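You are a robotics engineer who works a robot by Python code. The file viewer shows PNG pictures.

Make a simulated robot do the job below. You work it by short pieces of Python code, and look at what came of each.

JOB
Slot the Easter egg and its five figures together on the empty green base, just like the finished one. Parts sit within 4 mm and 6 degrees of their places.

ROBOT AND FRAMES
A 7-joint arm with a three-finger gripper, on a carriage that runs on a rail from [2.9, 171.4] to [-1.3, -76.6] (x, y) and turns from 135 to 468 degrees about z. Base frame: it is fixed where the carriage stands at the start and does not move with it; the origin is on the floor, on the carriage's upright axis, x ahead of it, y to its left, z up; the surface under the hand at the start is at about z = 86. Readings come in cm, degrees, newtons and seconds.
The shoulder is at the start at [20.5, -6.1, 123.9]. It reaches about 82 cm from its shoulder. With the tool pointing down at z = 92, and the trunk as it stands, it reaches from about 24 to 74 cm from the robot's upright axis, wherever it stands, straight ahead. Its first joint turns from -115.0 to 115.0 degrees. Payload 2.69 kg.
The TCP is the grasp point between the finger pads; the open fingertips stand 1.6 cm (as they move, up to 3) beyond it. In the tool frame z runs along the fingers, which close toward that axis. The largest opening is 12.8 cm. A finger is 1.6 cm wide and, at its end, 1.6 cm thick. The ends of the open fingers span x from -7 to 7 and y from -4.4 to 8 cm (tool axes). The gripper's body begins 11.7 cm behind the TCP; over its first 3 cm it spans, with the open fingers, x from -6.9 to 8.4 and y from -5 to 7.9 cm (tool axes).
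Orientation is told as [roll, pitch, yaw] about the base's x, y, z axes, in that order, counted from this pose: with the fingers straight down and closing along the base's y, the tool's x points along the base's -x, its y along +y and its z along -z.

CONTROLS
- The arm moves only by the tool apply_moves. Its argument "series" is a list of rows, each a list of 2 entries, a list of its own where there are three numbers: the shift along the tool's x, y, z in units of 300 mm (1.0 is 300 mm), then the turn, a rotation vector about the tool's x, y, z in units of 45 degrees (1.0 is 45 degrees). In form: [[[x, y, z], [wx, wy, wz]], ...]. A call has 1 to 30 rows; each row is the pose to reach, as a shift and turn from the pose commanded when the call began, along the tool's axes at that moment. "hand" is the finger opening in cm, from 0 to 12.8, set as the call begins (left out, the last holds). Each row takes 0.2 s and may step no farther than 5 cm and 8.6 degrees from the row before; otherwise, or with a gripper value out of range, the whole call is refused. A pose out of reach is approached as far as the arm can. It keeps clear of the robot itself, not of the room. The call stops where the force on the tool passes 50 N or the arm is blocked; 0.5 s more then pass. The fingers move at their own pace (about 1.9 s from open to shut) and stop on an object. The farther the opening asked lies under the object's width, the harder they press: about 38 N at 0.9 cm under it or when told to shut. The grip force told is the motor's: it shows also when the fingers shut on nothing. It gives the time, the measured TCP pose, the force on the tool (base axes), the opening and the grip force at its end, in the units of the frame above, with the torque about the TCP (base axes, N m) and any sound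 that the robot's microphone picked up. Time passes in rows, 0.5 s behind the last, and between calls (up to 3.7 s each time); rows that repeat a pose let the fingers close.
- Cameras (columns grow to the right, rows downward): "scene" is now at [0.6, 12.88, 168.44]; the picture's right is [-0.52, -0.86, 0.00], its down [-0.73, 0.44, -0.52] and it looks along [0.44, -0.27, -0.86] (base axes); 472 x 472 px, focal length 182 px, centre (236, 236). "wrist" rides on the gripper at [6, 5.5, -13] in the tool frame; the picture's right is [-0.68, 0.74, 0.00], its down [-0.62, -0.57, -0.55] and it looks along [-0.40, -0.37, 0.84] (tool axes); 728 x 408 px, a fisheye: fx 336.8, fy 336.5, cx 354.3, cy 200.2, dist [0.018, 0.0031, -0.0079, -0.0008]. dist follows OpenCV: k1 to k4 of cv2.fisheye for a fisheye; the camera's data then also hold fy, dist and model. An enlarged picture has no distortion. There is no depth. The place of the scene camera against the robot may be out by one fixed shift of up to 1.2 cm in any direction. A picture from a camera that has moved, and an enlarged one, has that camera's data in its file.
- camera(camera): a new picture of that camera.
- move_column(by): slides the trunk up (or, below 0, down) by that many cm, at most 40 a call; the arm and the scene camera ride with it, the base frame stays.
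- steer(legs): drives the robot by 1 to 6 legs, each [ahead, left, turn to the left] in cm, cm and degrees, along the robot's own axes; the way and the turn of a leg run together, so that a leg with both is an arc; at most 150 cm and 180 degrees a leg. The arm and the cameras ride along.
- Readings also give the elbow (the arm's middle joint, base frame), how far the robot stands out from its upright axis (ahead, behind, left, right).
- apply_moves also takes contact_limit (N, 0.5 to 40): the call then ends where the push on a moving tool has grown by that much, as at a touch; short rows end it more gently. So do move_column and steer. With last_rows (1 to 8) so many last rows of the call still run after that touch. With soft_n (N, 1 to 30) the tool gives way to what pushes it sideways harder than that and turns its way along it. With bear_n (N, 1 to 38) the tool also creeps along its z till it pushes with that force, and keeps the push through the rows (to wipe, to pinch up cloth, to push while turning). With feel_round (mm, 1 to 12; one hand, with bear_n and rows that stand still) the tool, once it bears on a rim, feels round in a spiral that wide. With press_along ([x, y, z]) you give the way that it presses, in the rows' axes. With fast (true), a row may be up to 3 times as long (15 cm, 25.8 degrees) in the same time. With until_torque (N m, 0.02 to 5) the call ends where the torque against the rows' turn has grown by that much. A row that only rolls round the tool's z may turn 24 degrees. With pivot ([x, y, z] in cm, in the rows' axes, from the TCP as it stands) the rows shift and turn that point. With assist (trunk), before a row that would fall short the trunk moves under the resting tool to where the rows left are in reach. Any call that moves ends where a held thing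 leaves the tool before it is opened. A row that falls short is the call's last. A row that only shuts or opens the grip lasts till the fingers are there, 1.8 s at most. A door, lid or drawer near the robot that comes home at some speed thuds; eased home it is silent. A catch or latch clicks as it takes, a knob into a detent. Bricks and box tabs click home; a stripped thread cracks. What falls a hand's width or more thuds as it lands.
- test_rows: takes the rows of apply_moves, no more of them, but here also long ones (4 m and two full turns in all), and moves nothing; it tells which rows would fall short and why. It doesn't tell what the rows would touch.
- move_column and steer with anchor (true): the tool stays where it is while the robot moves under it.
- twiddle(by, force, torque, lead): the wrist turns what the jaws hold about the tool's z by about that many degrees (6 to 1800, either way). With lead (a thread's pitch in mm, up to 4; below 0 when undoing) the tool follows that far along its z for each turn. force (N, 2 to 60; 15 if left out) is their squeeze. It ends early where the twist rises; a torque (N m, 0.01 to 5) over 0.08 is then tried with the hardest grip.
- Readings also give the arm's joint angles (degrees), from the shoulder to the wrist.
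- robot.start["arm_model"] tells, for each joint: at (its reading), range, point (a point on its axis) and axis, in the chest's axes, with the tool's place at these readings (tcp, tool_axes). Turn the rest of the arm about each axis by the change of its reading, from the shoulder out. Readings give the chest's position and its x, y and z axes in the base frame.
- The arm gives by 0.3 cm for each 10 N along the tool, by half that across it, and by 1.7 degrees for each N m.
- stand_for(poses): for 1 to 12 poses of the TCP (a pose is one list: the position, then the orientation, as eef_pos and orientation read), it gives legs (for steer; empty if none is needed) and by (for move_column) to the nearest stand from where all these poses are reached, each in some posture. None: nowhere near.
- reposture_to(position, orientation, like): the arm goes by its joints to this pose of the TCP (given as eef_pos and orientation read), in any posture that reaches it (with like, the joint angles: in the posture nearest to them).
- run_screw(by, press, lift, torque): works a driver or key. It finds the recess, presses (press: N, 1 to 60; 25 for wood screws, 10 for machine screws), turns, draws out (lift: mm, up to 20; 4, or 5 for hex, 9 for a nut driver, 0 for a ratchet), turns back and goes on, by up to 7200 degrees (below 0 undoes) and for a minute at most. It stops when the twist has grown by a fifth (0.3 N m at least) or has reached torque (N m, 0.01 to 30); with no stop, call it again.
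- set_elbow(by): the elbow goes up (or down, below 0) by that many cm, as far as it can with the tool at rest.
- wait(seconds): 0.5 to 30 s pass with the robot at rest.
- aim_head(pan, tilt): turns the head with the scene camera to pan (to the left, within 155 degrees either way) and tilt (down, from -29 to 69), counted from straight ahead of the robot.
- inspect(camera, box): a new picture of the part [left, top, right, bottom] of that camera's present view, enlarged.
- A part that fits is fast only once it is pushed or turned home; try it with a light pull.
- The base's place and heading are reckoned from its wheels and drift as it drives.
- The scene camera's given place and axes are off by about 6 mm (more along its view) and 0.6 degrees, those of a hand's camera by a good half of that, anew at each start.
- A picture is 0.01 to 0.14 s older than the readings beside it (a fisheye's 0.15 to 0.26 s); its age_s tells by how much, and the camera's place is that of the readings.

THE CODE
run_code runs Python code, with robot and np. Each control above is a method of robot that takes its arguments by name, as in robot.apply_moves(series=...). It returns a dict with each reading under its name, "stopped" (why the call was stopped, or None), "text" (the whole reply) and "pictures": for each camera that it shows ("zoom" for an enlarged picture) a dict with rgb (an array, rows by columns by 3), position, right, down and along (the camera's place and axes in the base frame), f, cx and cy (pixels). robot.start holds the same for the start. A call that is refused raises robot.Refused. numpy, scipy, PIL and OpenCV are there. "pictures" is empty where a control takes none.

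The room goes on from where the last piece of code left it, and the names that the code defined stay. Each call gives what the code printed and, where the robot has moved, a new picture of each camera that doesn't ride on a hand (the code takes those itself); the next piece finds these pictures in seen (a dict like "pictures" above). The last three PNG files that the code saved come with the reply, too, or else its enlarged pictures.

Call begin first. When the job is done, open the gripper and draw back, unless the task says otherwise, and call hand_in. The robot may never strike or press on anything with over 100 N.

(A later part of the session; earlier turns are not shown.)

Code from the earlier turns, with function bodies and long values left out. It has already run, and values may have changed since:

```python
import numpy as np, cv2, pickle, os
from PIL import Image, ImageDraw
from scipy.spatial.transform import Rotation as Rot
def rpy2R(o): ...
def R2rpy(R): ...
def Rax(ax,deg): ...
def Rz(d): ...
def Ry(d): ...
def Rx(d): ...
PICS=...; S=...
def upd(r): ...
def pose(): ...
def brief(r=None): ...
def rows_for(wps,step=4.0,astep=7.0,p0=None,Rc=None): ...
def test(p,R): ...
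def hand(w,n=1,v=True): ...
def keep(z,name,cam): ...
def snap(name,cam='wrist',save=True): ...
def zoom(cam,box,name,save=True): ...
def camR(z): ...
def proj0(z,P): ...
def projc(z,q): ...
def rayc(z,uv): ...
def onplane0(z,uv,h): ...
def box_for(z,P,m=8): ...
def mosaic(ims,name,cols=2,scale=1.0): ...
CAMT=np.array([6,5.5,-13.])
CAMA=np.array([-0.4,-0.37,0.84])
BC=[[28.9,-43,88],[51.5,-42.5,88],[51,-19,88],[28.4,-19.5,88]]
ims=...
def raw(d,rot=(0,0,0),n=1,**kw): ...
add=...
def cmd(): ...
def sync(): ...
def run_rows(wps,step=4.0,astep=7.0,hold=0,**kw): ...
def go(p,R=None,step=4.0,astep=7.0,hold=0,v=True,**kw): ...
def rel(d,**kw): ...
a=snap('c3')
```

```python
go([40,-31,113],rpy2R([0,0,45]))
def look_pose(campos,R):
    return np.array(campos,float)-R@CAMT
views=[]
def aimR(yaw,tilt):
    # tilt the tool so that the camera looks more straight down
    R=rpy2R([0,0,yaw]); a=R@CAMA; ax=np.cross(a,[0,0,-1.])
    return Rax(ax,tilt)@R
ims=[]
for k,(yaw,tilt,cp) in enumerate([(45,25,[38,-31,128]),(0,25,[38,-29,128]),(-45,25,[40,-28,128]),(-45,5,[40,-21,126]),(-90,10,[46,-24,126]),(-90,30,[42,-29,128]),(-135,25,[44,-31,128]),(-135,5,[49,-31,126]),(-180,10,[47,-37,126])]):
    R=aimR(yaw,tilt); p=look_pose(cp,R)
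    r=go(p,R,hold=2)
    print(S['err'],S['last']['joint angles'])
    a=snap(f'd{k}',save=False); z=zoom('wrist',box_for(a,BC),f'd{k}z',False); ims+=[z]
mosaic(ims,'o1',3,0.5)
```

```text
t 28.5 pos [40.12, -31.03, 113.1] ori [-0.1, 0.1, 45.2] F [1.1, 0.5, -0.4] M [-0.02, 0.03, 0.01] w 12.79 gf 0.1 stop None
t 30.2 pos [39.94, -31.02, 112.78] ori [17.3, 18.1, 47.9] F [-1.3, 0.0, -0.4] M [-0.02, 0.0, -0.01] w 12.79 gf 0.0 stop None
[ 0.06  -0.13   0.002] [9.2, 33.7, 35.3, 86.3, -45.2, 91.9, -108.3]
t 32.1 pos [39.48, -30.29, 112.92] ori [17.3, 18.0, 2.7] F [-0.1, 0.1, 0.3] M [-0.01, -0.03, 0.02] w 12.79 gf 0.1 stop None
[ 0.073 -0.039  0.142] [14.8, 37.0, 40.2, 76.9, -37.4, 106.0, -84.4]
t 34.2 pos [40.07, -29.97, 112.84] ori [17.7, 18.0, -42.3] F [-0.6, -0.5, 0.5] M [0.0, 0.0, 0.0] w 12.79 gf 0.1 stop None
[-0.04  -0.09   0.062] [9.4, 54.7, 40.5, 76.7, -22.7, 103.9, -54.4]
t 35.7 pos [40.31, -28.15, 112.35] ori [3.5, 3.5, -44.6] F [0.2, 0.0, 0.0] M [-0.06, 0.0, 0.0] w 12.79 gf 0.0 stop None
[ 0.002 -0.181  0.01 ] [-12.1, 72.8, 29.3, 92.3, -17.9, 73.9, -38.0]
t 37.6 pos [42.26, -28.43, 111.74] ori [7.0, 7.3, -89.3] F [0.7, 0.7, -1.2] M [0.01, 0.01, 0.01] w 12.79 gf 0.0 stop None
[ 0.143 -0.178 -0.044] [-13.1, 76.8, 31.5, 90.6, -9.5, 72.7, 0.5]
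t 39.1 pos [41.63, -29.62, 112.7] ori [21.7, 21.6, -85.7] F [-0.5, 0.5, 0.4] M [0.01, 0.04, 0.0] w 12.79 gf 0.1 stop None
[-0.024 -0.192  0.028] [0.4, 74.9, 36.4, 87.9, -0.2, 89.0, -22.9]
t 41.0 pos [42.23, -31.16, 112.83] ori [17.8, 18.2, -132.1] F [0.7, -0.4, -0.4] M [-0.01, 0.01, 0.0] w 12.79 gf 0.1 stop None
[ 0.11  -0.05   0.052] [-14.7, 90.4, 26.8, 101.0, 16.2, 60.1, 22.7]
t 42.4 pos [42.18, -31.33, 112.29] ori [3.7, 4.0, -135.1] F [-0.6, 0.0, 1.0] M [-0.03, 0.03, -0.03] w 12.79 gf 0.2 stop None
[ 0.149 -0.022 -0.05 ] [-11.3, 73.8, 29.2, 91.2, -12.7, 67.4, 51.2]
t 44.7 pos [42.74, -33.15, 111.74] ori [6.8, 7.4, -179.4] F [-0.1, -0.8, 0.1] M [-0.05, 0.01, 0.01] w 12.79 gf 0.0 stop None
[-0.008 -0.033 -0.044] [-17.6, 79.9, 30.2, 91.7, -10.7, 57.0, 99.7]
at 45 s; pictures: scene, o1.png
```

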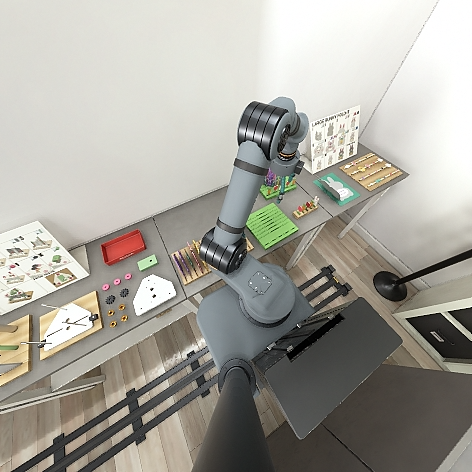

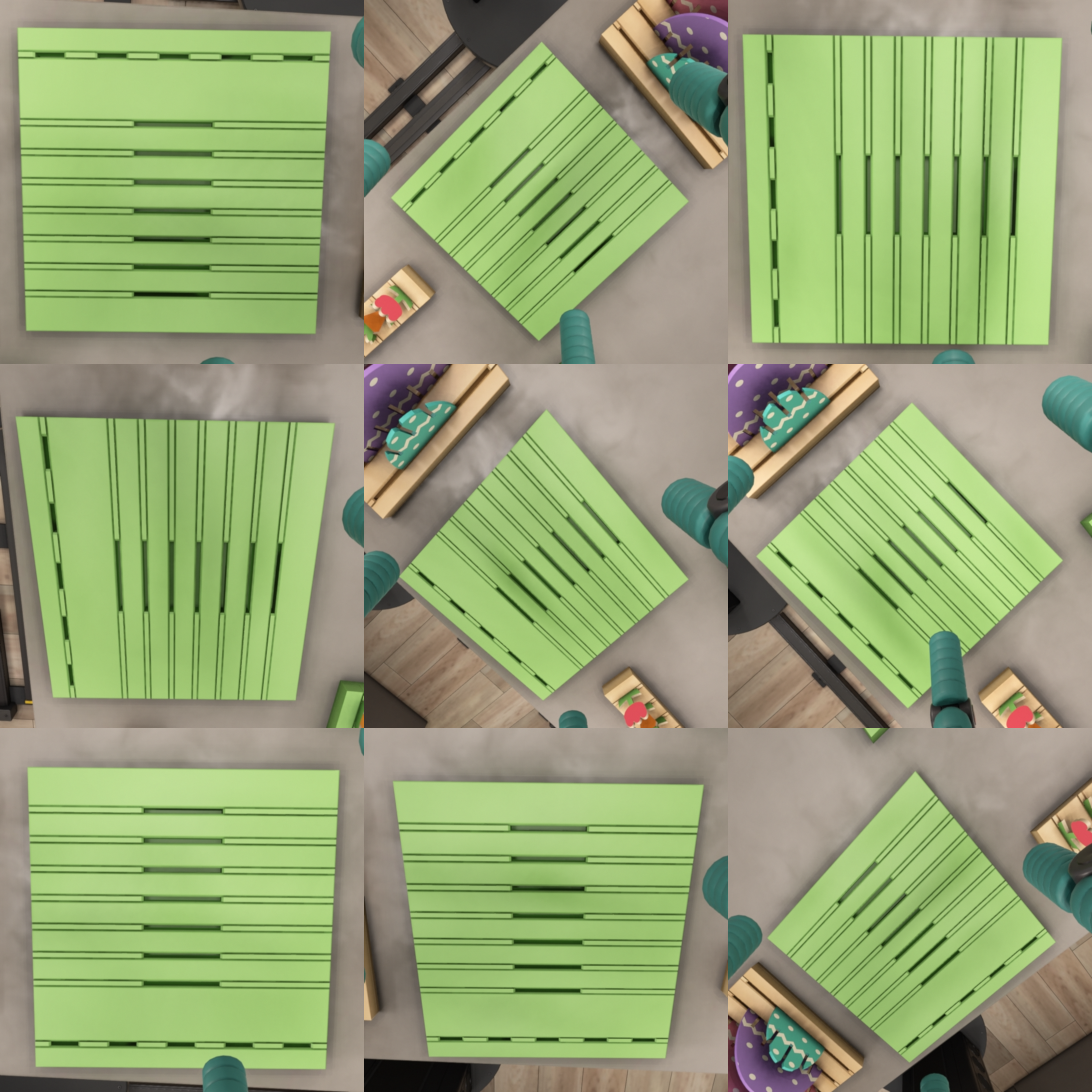

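```python
add=r'''
from scipy.optimize import least_squares
from scipy import ndimage as ndi
if 'HE' not in globals(): HE=np.zeros(6)
def campose(z,he=None,d=None):
    he=HE if he is None else he
    Rc=camR(z); u,_,vt=np.linalg.svd(Rc); Rc=u@vt
    p=z['position']+Rc@he[:3]; Rc=Rc@Rot.from_rotvec(np.radians(he[3:6])).as_matrix()
    if d is None: d=z.get('d')
    if d is not None:
        p=p+d[:3]; Rc=Rot.from_rotvec(np.radians(d[3:6])).as_matrix()@Rc
    return p,Rc
def proj(z,P,he=None,d=None):
    p,Rc=campose(z,he,d); return projc(z,(np.atleast_2d(P)-p)@Rc)
def rays(z,uv,he=None,d=None):
    p,Rc=campose(z,he,d); return p,rayc(z,uv)@Rc.T
def onplane(z,uv,p0,n=(0,0,1),he=None,d=None):
    p,dd=rays(z,uv,he,d); n=np.array(n,float)
    if np.isscalar(p0): p0=np.array([0,0,p0])
    t=((np.array(p0)-p)@n)/(dd@n); return p+dd*t[:,None]
def green(rgb):
    f=rgb.astype(float); return (f[...,1]-0.5*f[...,0]-0.5*f[...,2])*(f[...,0]>f[...,2]*0.9)
def samp(img,uv):
    return ndi.map_coordinates(img,[uv[...,1]-0.5,uv[...,0]-0.5],order=1,mode='nearest')
'''
open('lib.py','a').write(add); exec(add)
names=['c0z','c1z','c2z']+[f'd{k}z' for k in range(9)]
def corners(b):
    c=np.array([[-1,-1],[1,-1],[1,1],[-1,1]])*b[4:6]/2
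    return np.c_[c,np.zeros(4)]@Rz(b[3]).T+b[:3]
def edgepts(z,b,W):
    C=corners(b); G=ndi.gaussian_filter(green(z['rgb']),0.7); out=[]
    cen=proj(z,b[:3])[0]
    for e in range(4):
        A,B=C[e],C[(e+1)%4]
        for t in np.linspace(0.03,0.97,40):
            u=proj(z,[A+(B-A)*t,A+(B-A)*(t+0.01)]); tn=u[1]-u[0]; tn/=np.linalg.norm(tn); n=np.array([-tn[1],tn[0]])
            if n@(u[0]-cen)<0:n=-n
            s=np.arange(-W,W+.01,0.25); q=u[0]+s[:,None]*n
            if q.min()<3 or q.max()>724: continue
            g=samp(G,q); dg=-np.gradient(g); i=np.argmax(ndi.uniform_filter1d(dg,5))
            if i<16 or i>len(s)-17: continue
            a_,b_=g[i-16],g[i+16]
            if a_<35 or b_>12 or b_<-8: continue
            frac=np.clip((g[i-16:i+17]-b_)/(a_-b_),0,1).sum()-0.5
            out.append((e,*(u[0]+n*(s[i-16]+frac*0.25))))
    return np.array(out)
b=np.array([40,-31,88,1.2,22,22.])
HE=np.zeros(6)
for n in names: PICS[n].pop('d',None)
for W in [30,10,8]:
    E={n:edgepts(PICS[n],b,W) for n in names}
    def res(x):
        b=x[:6]; he=x[6:12]; out=[he[:3]/0.4,he[3:]/0.4]
        for k,n in enumerate(names):
            d=x[12+6*k:18+6*k]; e=E[n]
            P=(onplane(PICS[n],e[:,1:],b[2],he=he,d=d)-b[:3])@Rz(b[3])
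            r=np.choose(e[:,0].astype(int),[-P[:,1]-b[5]/2,P[:,0]-b[4]/2,P[:,1]-b[5]/2,-P[:,0]-b[4]/2])
            r=r/0.02; r=np.sign(r)*np.sqrt(2*(np.sqrt(1+r*r)-1))
            out+=[r*0.5,d[:3]/0.07,d[3:]/0.08]
        return np.concatenate(out)
    x0=np.r_[b,HE,np.concatenate([PICS[n].get('d',np.zeros(6)) for n in names])]
    s=least_squares(res,x0); x=s.x; b=x[:6]; HE=x[6:12]
    for k,n in enumerate(names): PICS[n]['d']=x[12+6*k:18+6*k]
    print(W,s.cost,len(s.fun),b,HE)
print(np.sqrt(np.diag(np.linalg.inv(s.jac.T@s.jac)))[:12])
for n in names: print(n,len(E[n]),PICS[n]['d'])
```

```text
30 178.87789945084467 1955 [ 39.714 -31.363  88.421   1.541  21.49   21.486] [ 0.029 -0.027  0.822  0.313  0.147  0.223]
10 49.351177274619694 1965 [ 39.702 -31.378  87.97    1.578  21.951  21.953] [ 0.028 -0.041  0.438  0.315  0.159  0.189]
8 45.1385357693814 1964 [ 39.702 -31.379  87.955   1.578  21.967  21.968] [ 0.028 -0.041  0.425  0.316  0.159  0.189]
[0.028 0.027 0.294 0.179 0.271 0.271 0.041 0.056 0.252 0.042 0.076 0.168]
c0z 160 [-0.01   0.055  0.052 -0.028  0.034  0.36 ]
c1z 160 [-0.073  0.03  -0.042  0.025  0.056 -0.039]
c2z 142 [ 0.006  0.061 -0.     0.042 -0.024 -0.039]
d0z 160 [ 0.079 -0.05  -0.005 -0.033 -0.108 -0.005]
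d1z 158 [-0.046  0.065 -0.004  0.059  0.036 -0.005]
d2z 160 [-0.    -0.114  0.013 -0.088  0.012 -0.015]
d3z 160 [-0.061 -0.077 -0.077  0.01   0.047 -0.082]
d4z 160 [ 0.013 -0.115  0.031 -0.105 -0.044 -0.07 ]
d5z 152 [ 0.053  0.084  0.031  0.061 -0.044  0.021]
d6z 154 [ 0.032  0.025  0.094  0.039 -0.035 -0.024]
d7z 160 [ 0.001  0.049 -0.065  0.031 -0.026 -0.062]
d8z 160 [ 0.006 -0.013 -0.028 -0.033 -0.002 -0.029]
at 45 s; pictures: none, as the robot has not moved
```

```python
def res(x):
    b=np.r_[x[:4],22,22]; he=x[4:10]; out=[he[:3]/0.4,he[3:]/0.4]
    for k,n in enumerate(names):
        d=x[10+6*k:16+6*k]; e=E[n]
        P=(onplane(PICS[n],e[:,1:],b[2],he=he,d=d)-b[:3])@Rz(b[3])
        r=np.choose(e[:,0].astype(int),[-P[:,1]-b[5]/2,P[:,0]-b[4]/2,P[:,1]-b[5]/2,-P[:,0]-b[4]/2])
        r=r/0.02; r=np.sign(r)*np.sqrt(2*(np.sqrt(1+r*r)-1))
        out+=[r*0.5,d[:3]/0.07,d[3:]/0.1]
    return np.concatenate(out)
x0=np.r_[b[:4],HE,np.concatenate([PICS[n]['d'] for n in names])]
s=least_squares(res,x0); x=s.x; b=np.r_[x[:4],22,22]; HE=x[4:10]
for k,n in enumerate(names): PICS[n]['d']=x[10+6*k:16+6*k]
print(b,HE,np.sqrt(np.diag(np.linalg.inv(s.jac.T@s.jac)))[:10])
BASE=b[:4].copy()
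add=r'''
def B2W(P): return np.array(P,float)@Rz(BASE[3]).T+BASE[:3]
def W2B(P): return (np.array(P,float)-BASE[:3])@Rz(BASE[3])
def ortho(z,O,U,V,ur,vr,ppc=40,d=None):
    # image of the plane O+u U+v V ; columns u from ur[0] to ur[1], rows v from vr[0] to vr[1]
    nu=int(round(abs(ur[1]-ur[0])*ppc)); nv=int(round(abs(vr[1]-vr[0])*ppc))
    u=ur[0]+(np.arange(nu)+.5)/nu*(ur[1]-ur[0]); v=vr[0]+(np.arange(nv)+.5)/nv*(vr[1]-vr[0])
    uu,vv=np.meshgrid(u,v); P=np.array(O,float)+uu.reshape(-1,1)*np.array(U,float)+vv.reshape(-1,1)*np.array(V,float)
    uv=proj(z,P,d=d).reshape(nv,nu,2).astype(np.float32)-0.5
    return cv2.remap(z['rgb'],uv[...,0],uv[...,1],cv2.INTER_LINEAR),u,v
def grid(im,u,v,st=1.0,col=(0,0,255)):
    I=Image.fromarray(im.copy()); D=ImageDraw.Draw(I,'RGBA')
    for a in np.arange(np.ceil(u.min()/st)*st,u.max(),st):
        x=(a-u[0])/(u[1]-u[0]); D.line([x,0,x,im.shape[0]],fill=col+(70,)); D.text((x+2,2),f'{a:g}',fill=col)
    for a in np.arange(np.ceil(v.min()/st)*st,v.max(),st):
        y=(a-v[0])/(v[1]-v[0]); D.line([0,y,im.shape[1],y],fill=col+(70,)); D.text((2,y+1),f'{a:g}',fill=col)
    return np.array(I)
def sv(im,name): Image.fromarray(im).save(name+'.png')
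'''
open('lib.py','a').write(add); exec(add)
Rb=Rz(BASE[3])
ims=[ortho(PICS[n],BASE[:3],Rb[:,1],Rb[:,0],(12,-12),(12,-12),40) for n in names[3:]]
avg=np.median([i[0] for i in ims],0).astype(np.uint8); u,v=ims[0][1:]
sv(grid(avg,u,v),'o1')
from scipy.signal import find_peaks
g=avg[...,1].astype(float)
pr=g[:,(np.abs(u)>4)&(np.abs(u)<10)].mean(1); pk,_=find_peaks(-pr,prominence=10); print(v[pk])
pr=g[:,(np.abs(u)<2)].mean(1); pk,pp=find_peaks(-pr,prominence=30,width=2); print(np.interp(pp['left_ips'],np.arange(len(v)),v),np.interp(pp['right_ips'],np.arange(len(v)),v))
for vv in [-9.05,-3.9,0.3,2.4,4.5,8.5]:
    pr=g[np.abs(v-vv)<0.06].mean(0); pk,pp=find_peaks(-pr,prominence=40,width=10); print(vv,np.interp(pp['left_ips'],np.arange(len(u)),u),np.interp(pp['right_ips'],np.arange(len(u)),u))
```

```text
[ 39.704 -31.378  87.918   1.587  22.     22.   ] [ 0.029 -0.046  0.403  0.314  0.16   0.181] [0.027 0.027 0.13  0.194 0.043 0.057 0.121 0.046 0.082 0.182]
[ 11.113   8.312   7.862   6.213   5.763   4.138   3.662   2.037   1.562  -0.062  -0.537  -2.162  -2.637  -4.262  -4.738  -9.012 -11.163]
[11.538  8.248  6.191  4.092  2.018 -0.09  -2.195 -4.282 -8.897] [11.021  7.876  5.731  3.635  1.543 -0.546 -2.619 -4.707 -9.455]
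-9.05 [ 9.795  5.413  1.045 -3.319 -7.709] [ 7.748  3.373 -1.001 -5.38  -9.748]
-3.9 [] []
0.3 [] []
2.4 [] []
4.5 [] []
8.5 [] []
at 45 s; pictures: o1.png
```

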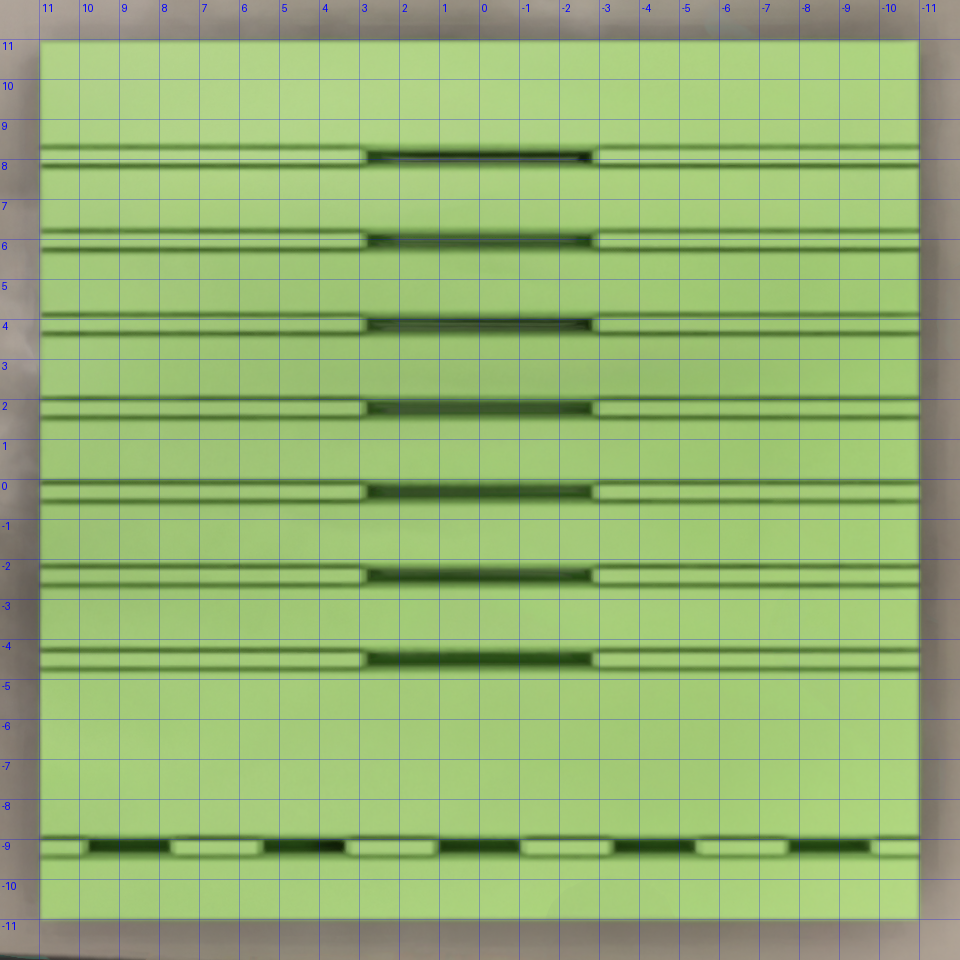

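```python
MC=[[53,-63,88],[53,-40,88],[76,-40,88],[76,-63,88],[66,-52,104]]
go([42,-33,116],rpy2R([0,0,0]))
R=aimR(45,0); go(look_pose([38,-51,123],R),R,hold=2)
a=snap('m0',save=False); z0=zoom('wrist',box_for(a,MC),'m0z')
R=aimR(45,22); p=look_pose([60,-51,131],R); print(test(p,R)); go(p,R,hold=2)
a=snap('m1',save=False); z1=zoom('wrist',box_for(a,MC),'m1z')
```

```text
t 50.5 pos [41.99, -33.06, 115.98] ori [-0.2, -0.2, 0.0] F [-0.6, -0.5, -0.1] M [0.02, 0.01, 0.05] w 12.79 gf 0.0 stop None
t 52.9 pos [46.23, -50.99, 110.03] ori [-0.1, -0.3, 45.0] F [-0.2, -0.6, -0.3] M [0.01, 0.01, 0.0] w 12.79 gf 0.0 stop None
would fall short: row 1, 2, 3 (row 1: the arm is stretched; short by 3.8 cm and 5.0 degrees; no clear posture reaches the last pose from here; with assist the robot looks for a place from which the rows are in reach)
NOTE: None | ['out of reach, approached as far as the arm can: row 1 (row 1: the arm is stretched; short by 1.6 cm and 2.0 degrees)']
t 53.8 pos [48.1, -50.64, 110.74] ori [1.4, 1.8, 45.1] F [0.7, 0.9, 0.7] M [-0.05, 0.0, 0.01] w 12.79 gf 0.1 stop None
at 54 s; pictures: scene, m0z.png, m1z.png
```

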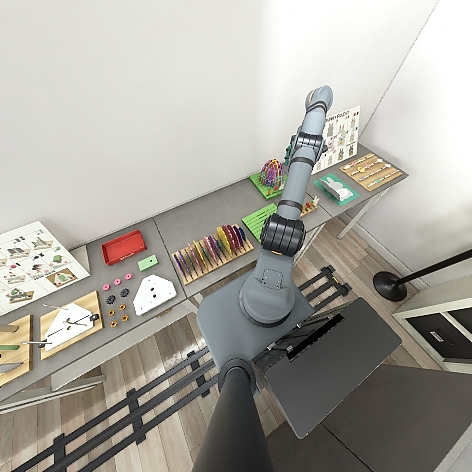

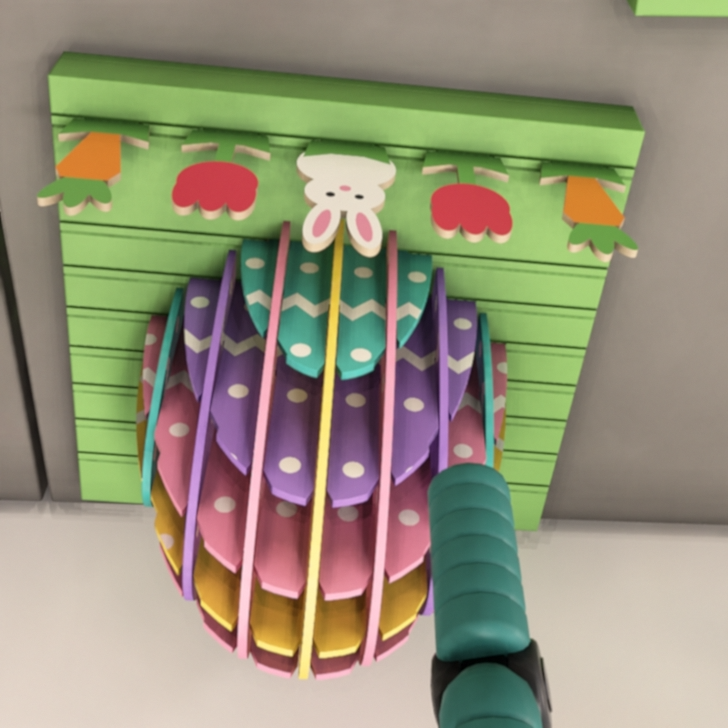

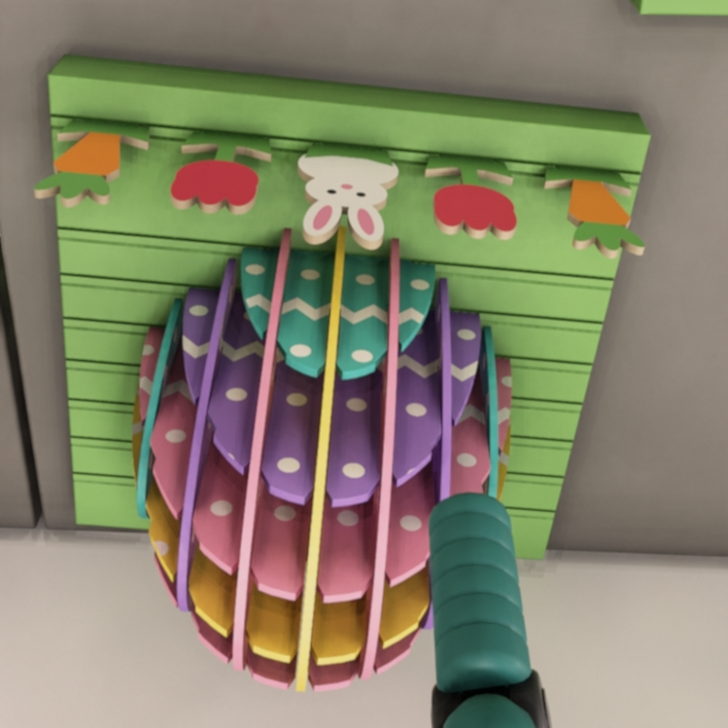

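```python
add=r'''
def resync(n=4,amp=0.3):
    # average the noisy readings over a few tiny moves
    es=[];rs=[]
    for i in range(n):
        r=rel([0,0,amp*(1 if i%2==0 else -1)],v=False,hold=1)
        es.append(S['err']); rs.append(Rot.from_matrix(pose()[1]@S['cR'].T).as_rotvec())
    e=np.mean(es,0); rv=np.mean(rs,0)
    S['cp']=S['cp']+e; S['cR']=Rot.from_rotvec(rv).as_matrix()@S['cR']
    print('resync',e,np.degrees(rv))
'''
open('lib.py','a').write(add); exec(add)
go([40,-45,112],rpy2R([0,0,45]),hold=1); print(S['err'])
resync(6)
FC=[[33,-47,86],[40,-47,86],[40,-66,88],[33,-66,88],[36,-64,95]]
ims=[]
for k,(yaw,tilt,cp) in enumerate([(-45,0,[36,-36,116]),(0,0,[26,-44,116]),(45,10,[26,-54,116])]):
    R=aimR(yaw,tilt); p=look_pose(cp,R); t=test(p,R); print(p,t)
    if 'every row' not in t: continue
    r=go(p,R,hold=2)
    a=snap(f'f{k}',save=False); z=zoom('wrist',box_for(a,FC),f'f{k}z'); ims+=[z]
```

```text
t 55.2 pos [39.89, -45.19, 111.79] ori [-0.3, 0.0, 45.1] F [0.4, -0.6, -0.3] M [0.03, 0.02, -0.01] w 12.79 gf 0.0 stop None
[-0.11 -0.19 -0.21]
resync [-0.145 -0.08  -0.092] [-0.035 -0.106  0.067]
[ 36.354 -44.132 103.   ] every row is in reach
t 61.8 pos [36.36, -44.22, 102.93] ori [0.2, 0.2, -45.0] F [-0.1, 0.2, 0.2] M [-0.01, -0.01, 0.0] w 12.79 gf 0.1 stop None
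[ 32.  -49.5 103. ] every row is in reach
t 63.9 pos [31.98, -49.5, 102.92] ori [0.2, 0.1, 0.0] F [0.3, 0.9, -0.2] M [0.01, -0.02, -0.03] w 12.79 gf 0.0 stop None
[ 31.752 -53.739 101.784] every row is in reach
t 65.8 pos [31.73, -53.69, 101.76] ori [7.2, 7.2, 45.4] F [0.7, -0.2, 0.5] M [-0.01, -0.02, 0.03] w 12.79 gf 0.0 stop None
at 66 s; pictures: scene, f0z.png, f1z.png, f2z.png
```

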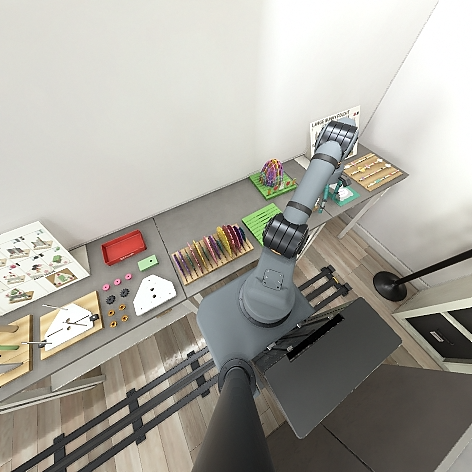

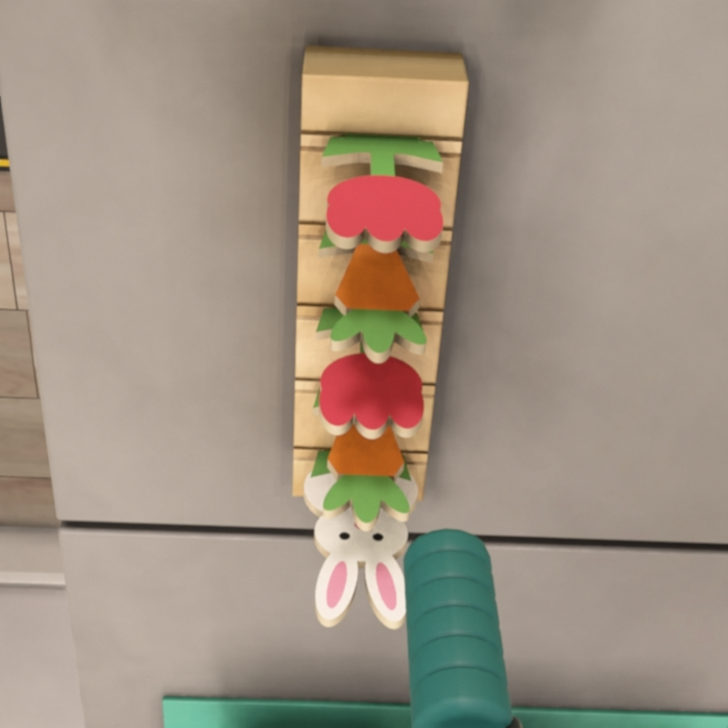

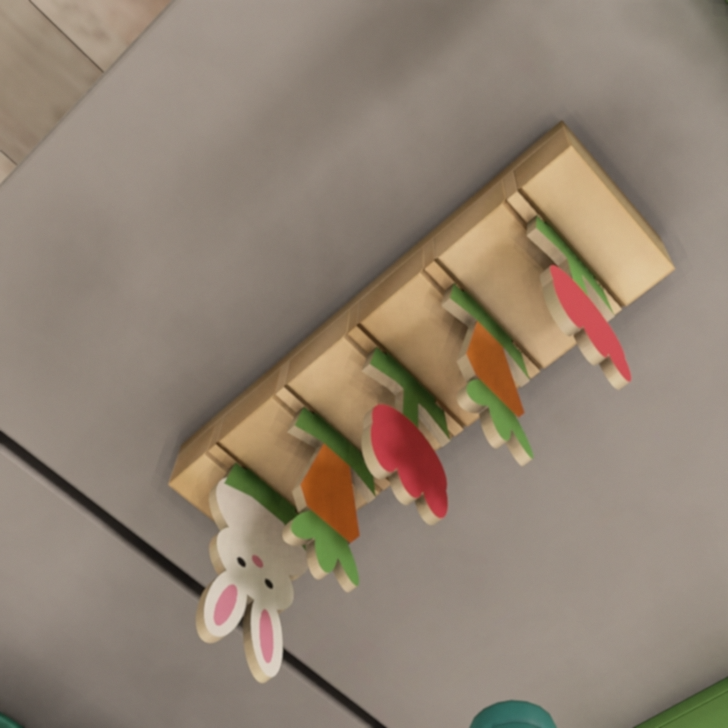

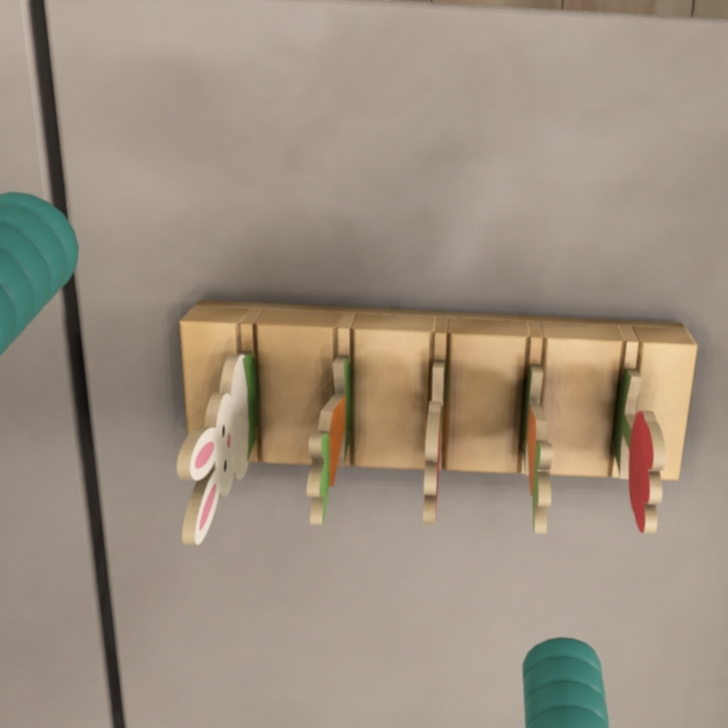

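```python
go([34,-50,114],rpy2R([0,0,45]),v=False)
RC=lambda y0,y1:[[31,y0,86],[51,y0,86],[31,y1,86],[51,y1,86],[41,y0,104],[41,y1,104]]
ims=[]
for k,(yaw,tilt,cp,yr) in enumerate([(90,10,[35,-24,128],(-17,3)),(45,25,[38,-10,131],(-17,3)),(45,25,[38,0,131],(-10,10)),(45,25,[38,12,131],(2,22)),(0,15,[37,26,131],(2,22)),(-45,10,[41,32,128],(2,22)),(-45,10,[41,14,130],(-17,3))]):
    R=aimR(yaw,tilt); p=look_pose(cp,R); t=test(p,R); print(p,t)
    if 'every row' not in t: continue
    r=go(p,R,hold=2); print(S['err'],r['joint angles'])
    a=snap(f'r{k}',save=False); z=zoom('wrist',box_for(a,RC(*yr)),f'r{k}z',False); ims+=[z]
mosaic(ims[:4],'o1',2); mosaic(ims[4:],'o2',2)
```

```text
[ 38.883 -19.748 113.784] every row is in reach
t 69.7 pos [38.8, -19.77, 113.98] ori [6.9, 7.1, 90.3] F [0.1, 0.1, -1.2] M [-0.01, -0.01, 0.01] w 12.79 gf 0.0 stop None
[-0.083 -0.022  0.196] [22.8, 2.6, 1.6, 130.3, -28.3, 60.8, -124.0]
[ 39.88   -9.89  115.778] every row is in reach
t 71.6 pos [39.81, -9.97, 115.88] ori [17.5, 18.2, 48.0] F [-0.1, 0.0, -0.5] M [0.04, -0.03, -0.01] w 12.79 gf 0.1 stop None
[-0.07  -0.08   0.102] [8.1, 5.5, 14.3, 113.5, -34.0, 91.2, -82.6]
[ 39.88    0.11  115.778] every row is in reach
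t 72.9 pos [39.78, 0.01, 115.91] ori [17.6, 18.0, 47.8] F [0.4, -0.7, 0.1] M [0.02, -0.03, 0.01] w 12.79 gf 0.0 stop None
[-0.1   -0.1    0.132] [-1.9, 2.1, 12.3, 116.7, -27.8, 90.7, -71.7]
[ 39.88   12.11  115.778] every row is in reach
t 74.1 pos [39.88, 12.14, 115.9] ori [17.6, 18.0, 47.8] F [-0.1, -0.2, 0.2] M [0.0, -0.03, -0.03] w 12.79 gf 0.1 stop None
[0.    0.03  0.122] [-13.9, -2.3, 15.4, 111.9, -21.3, 92.1, -59.0]
[ 40.326  22.973 116.336] every row is in reach
t 76.0 pos [40.32, 23.05, 116.61] ori [10.5, 10.9, 0.8] F [-0.4, 0.0, -0.1] M [-0.01, -0.02, 0.0] w 12.79 gf 0.0 stop None
[-0.006  0.077  0.274] [-29.1, 7.3, 6.5, 118.2, -5.0, 73.6, -6.6]
[ 41.261  26.248 113.784] every row is in reach
t 78.0 pos [41.22, 26.22, 113.98] ori [7.0, 7.4, -44.8] F [0.0, -0.3, -0.9] M [-0.03, 0.02, 0.01] w 12.79 gf 0.1 stop None
[-0.041 -0.028  0.196] [-43.6, 20.0, 5.5, 125.2, -1.2, 53.7, 45.8]
[ 41.261   8.248 115.784] every row is in reach
t 79.6 pos [41.51, 8.3, 115.85] ori [7.1, 7.4, -44.8] F [-0.5, 0.7, 0.3] M [-0.02, -0.01, -0.03] w 12.79 gf 0.1 stop None
[0.249 0.052 0.066] [-20.6, 27.0, -6.2, 133.7, -4.8, 63.9, 14.0]
at 80 s; pictures: scene, o1.png, o2.png
```

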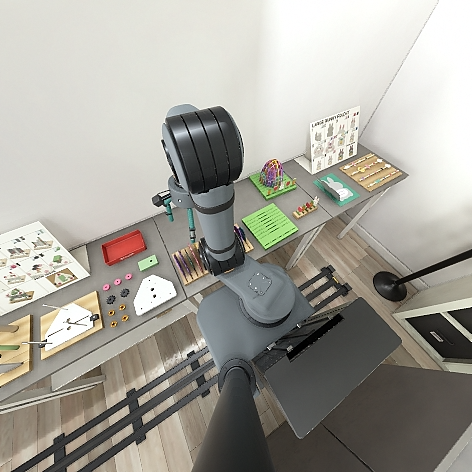

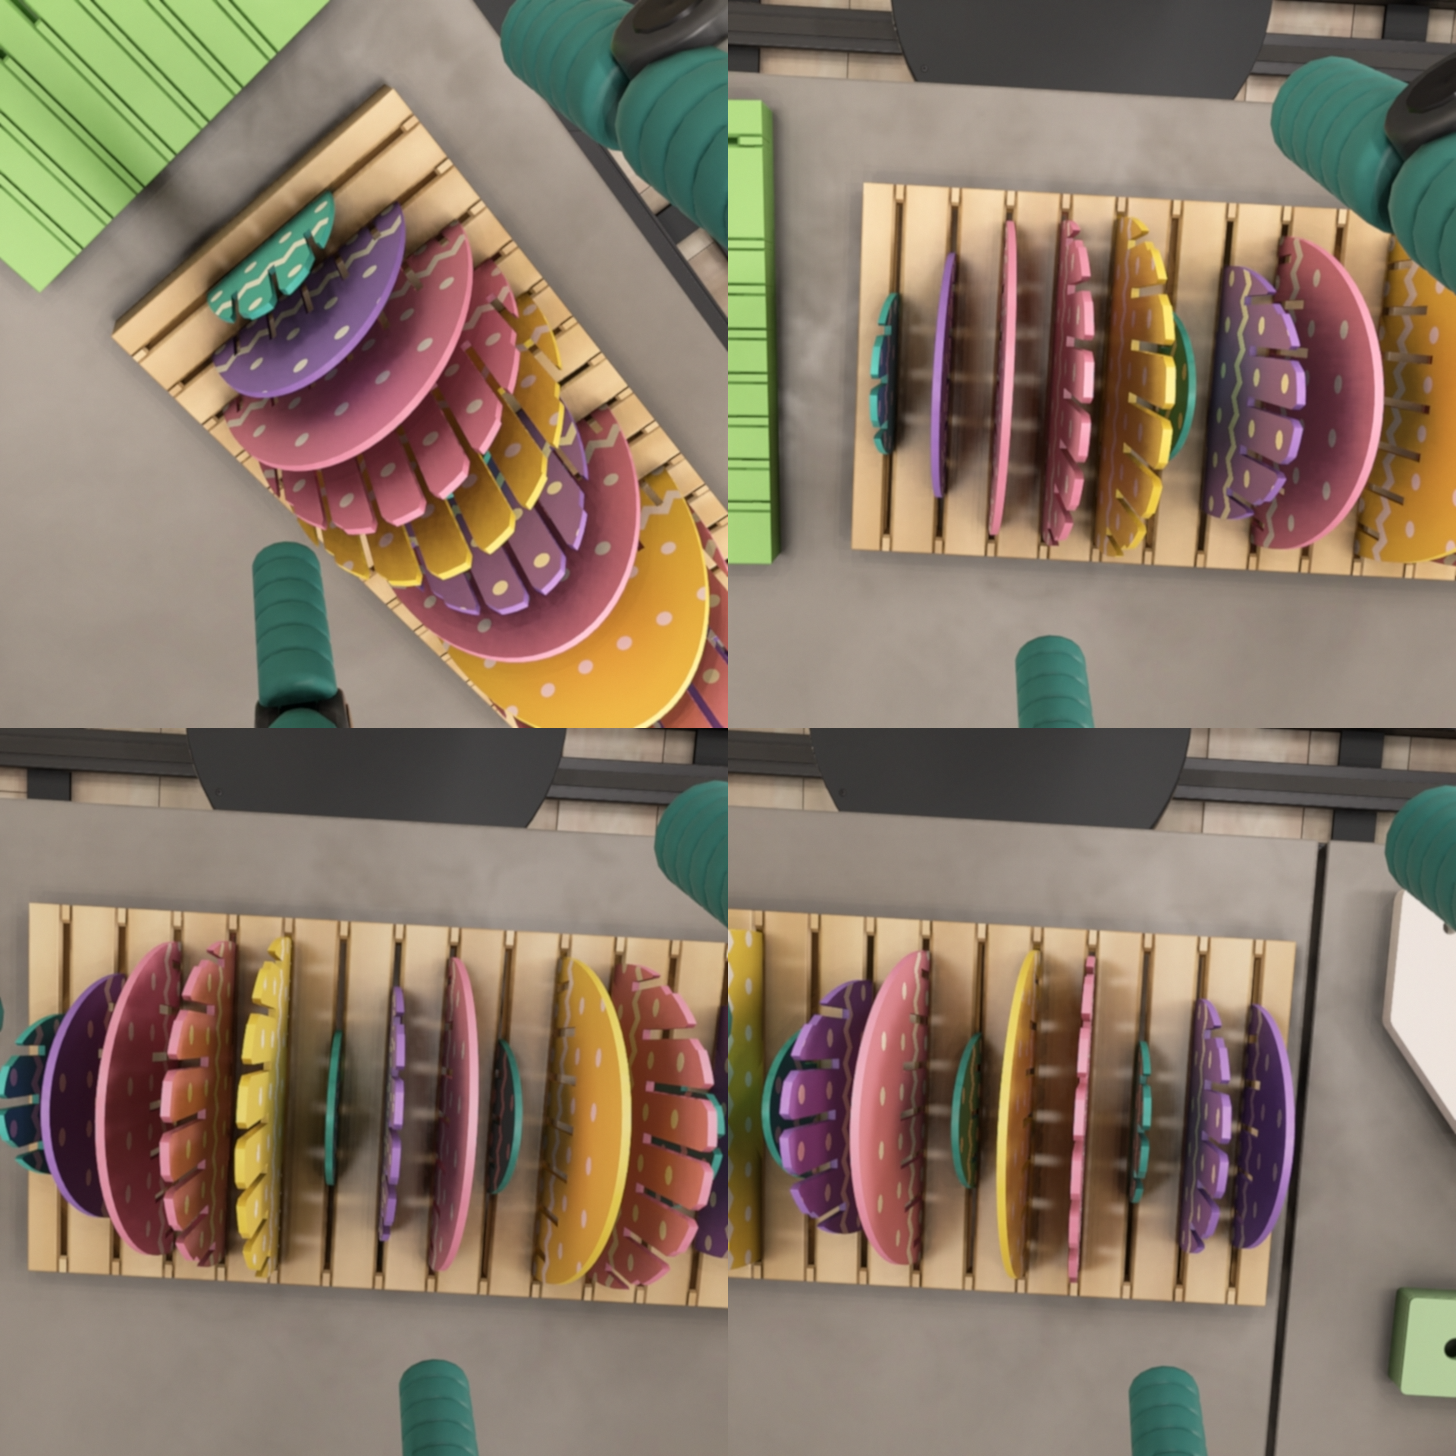

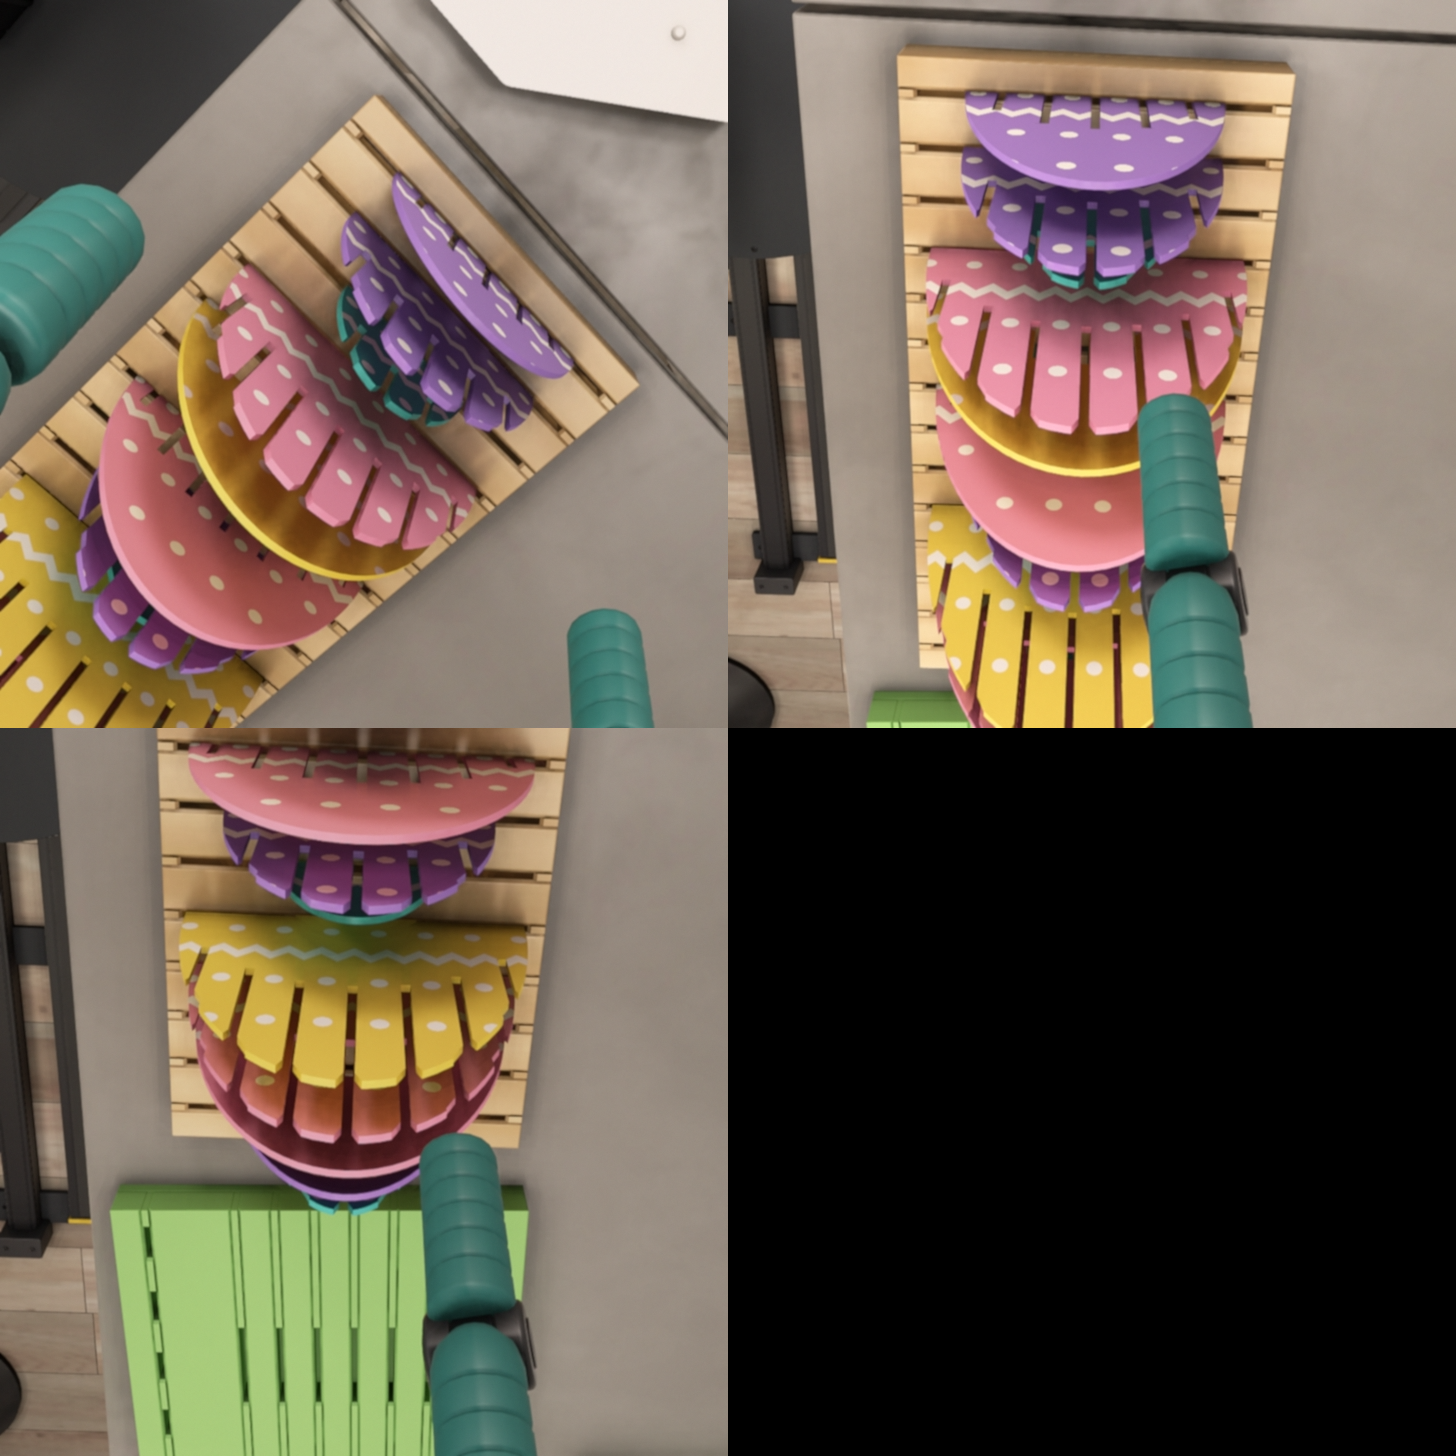

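```python
add=r'''
def tri(obs):
    A=np.zeros((3,3)); bb=np.zeros(3); L=[]
    for n,uv in obs:
        p,d=rays(PICS[n] if isinstance(n,str) else n,[uv]); d=d[0]; M=np.eye(3)-np.outer(d,d); A+=M; bb+=M@p; L.append((p,M))
    X=np.linalg.solve(A,bb); return X,np.array([np.linalg.norm(M@(X-p)) for p,M in L])
'''
open('lib.py','a').write(add); exec(add)
print(tri([('r0z',(394,92)),('r1z',(136,183)),('r2z',(30,175)),('r6z',(173,406)),('r5z',(192,667))]))
print(tri([('r0z',(113,336)),('r1z',(124,548)),('r2z',(28,542)),('r6z',(518,419))]))
print(tri([('r3z',(568,213)),('r4z',(376,97)),('r5z',(170,55))]))
print(tri([('r3z',(535,576)),('r4z',(637,386)),('r5z',(567,73))]))
ims=[]
for n in ['r1z','r2z','r3z']:
    im,u,v=ortho(PICS[n],[0,0,87.6],[0,1,0],[1,0,0],(22,-18),(52,30),30); ims.append(grid(im,u,v,2))
mosaic(ims,'o1',1)
```

```text
(array([ 32.022, -15.7  ,  88.084]), array([0.15 , 0.229, 0.052, 0.055, 0.096]))
(array([ 49.442, -15.967,  88.102]), array([0.095, 0.156, 0.058, 0.113]))
(array([32.67 , 21.316, 87.997]), array([0.034, 0.057, 0.024]))
(array([50.19 , 20.985, 87.751]), array([0.024, 0.02 , 0.041]))
at 80 s; pictures: o1.png
```

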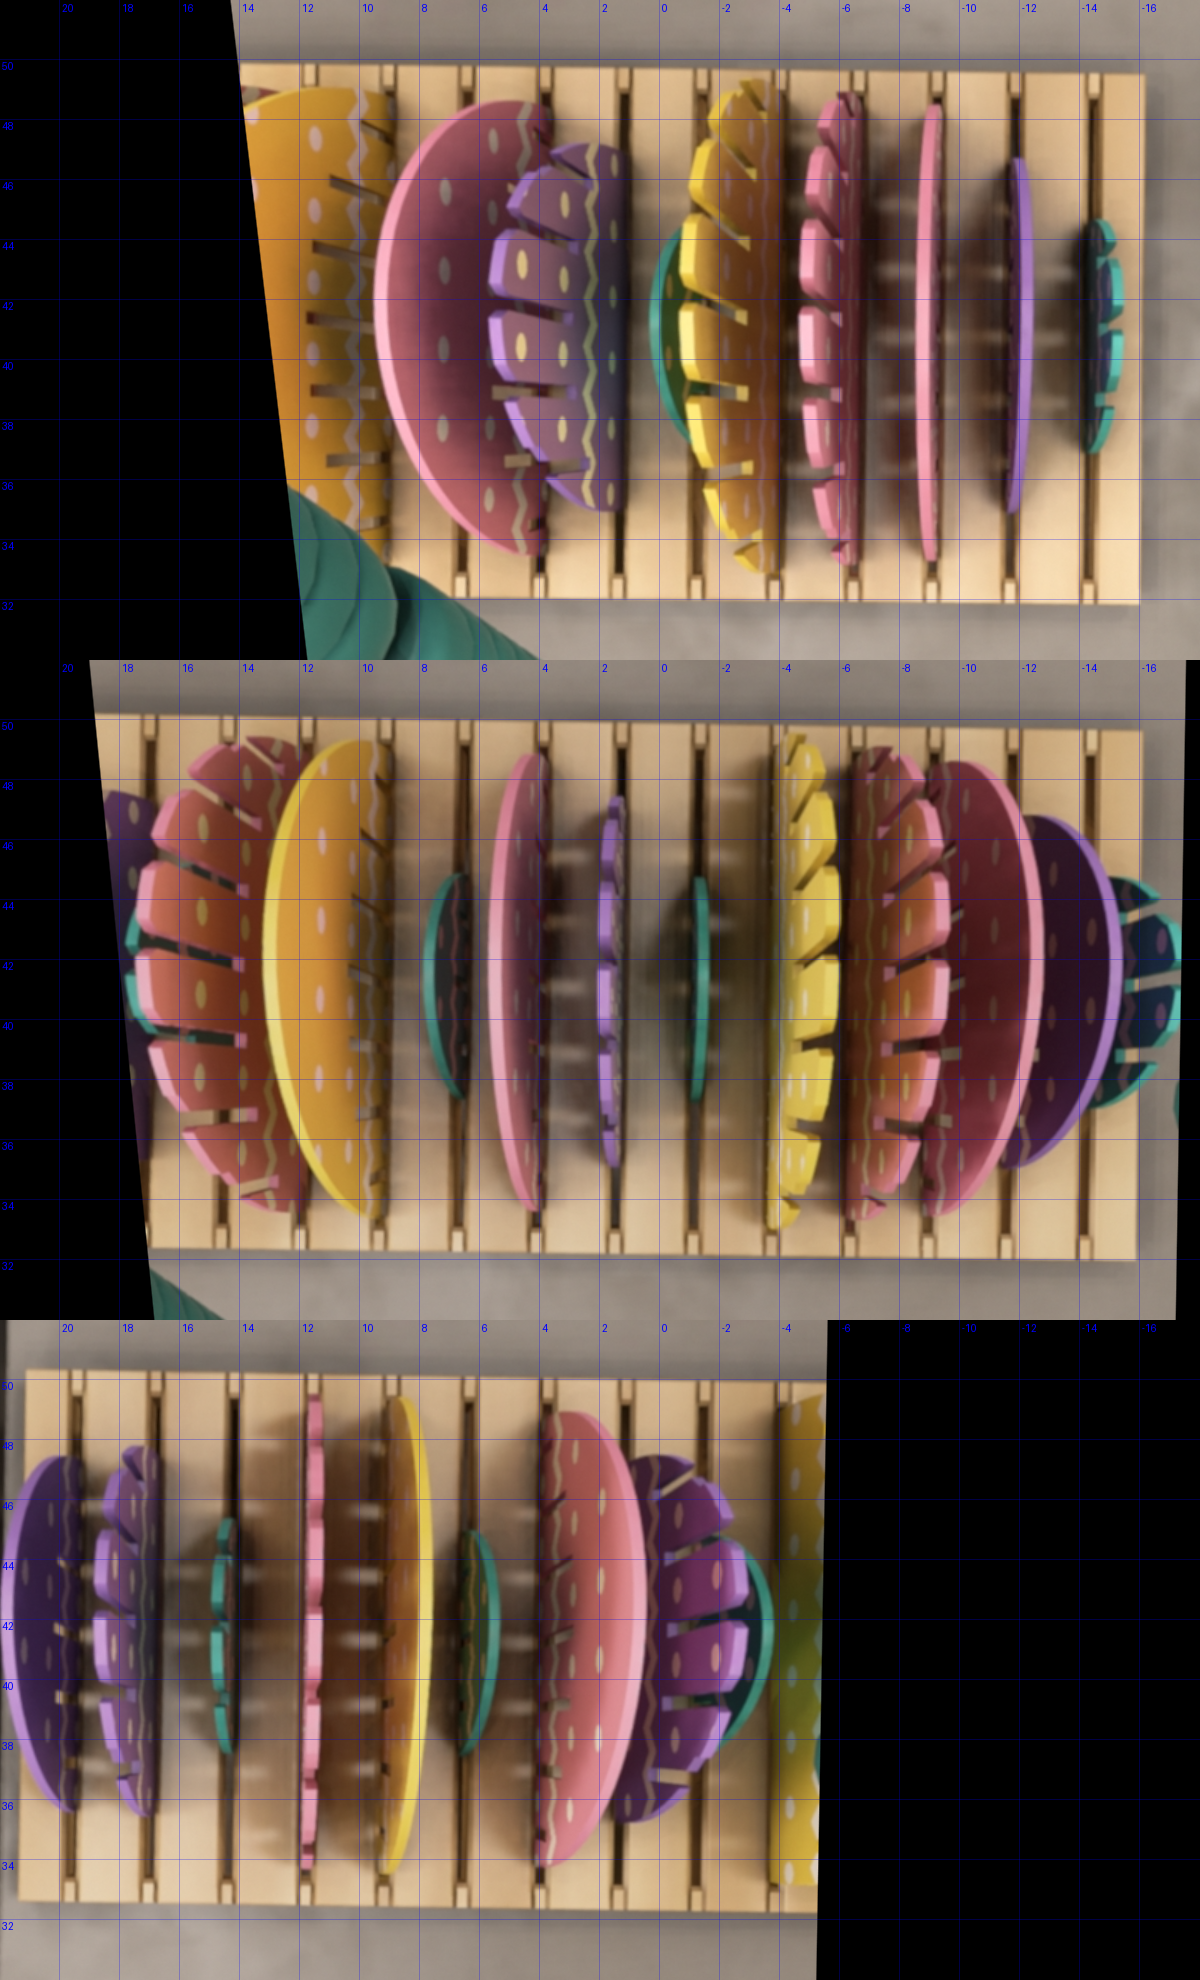

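```python
RACK=np.array([41.08,2.66,87.92,-1.07])
add=r'''
def K2W(P): return np.array(P,float)@Rz(RACK[3]).T+RACK[:3]
def W2K(P): return (np.array(P,float)-RACK[:3])@Rz(RACK[3])
def ky(i): return (i-6.5)*2.6
'''
open('lib.py','a').write(add); exec(add)
ims=[]
for n,i,s in [('r0z',0,-1),('r0z',1,-1),('r5z',10,1),('r6z',4,1),('r5z',12,1),('r4z',9,1),('r0z',2,-1),('r0z',7,-1),('r6z',6,1)]:
    im,u,v=ortho(PICS[n],K2W([0,ky(i)+0.2*s,0]),Rz(RACK[3])[:,0],[0,0,1],(-9,9),(14,-1),30); ims.append(grid(im,u,v,1))
mosaic(ims,'o1',3)
```

```text
at 80 s; pictures: o1.png
```

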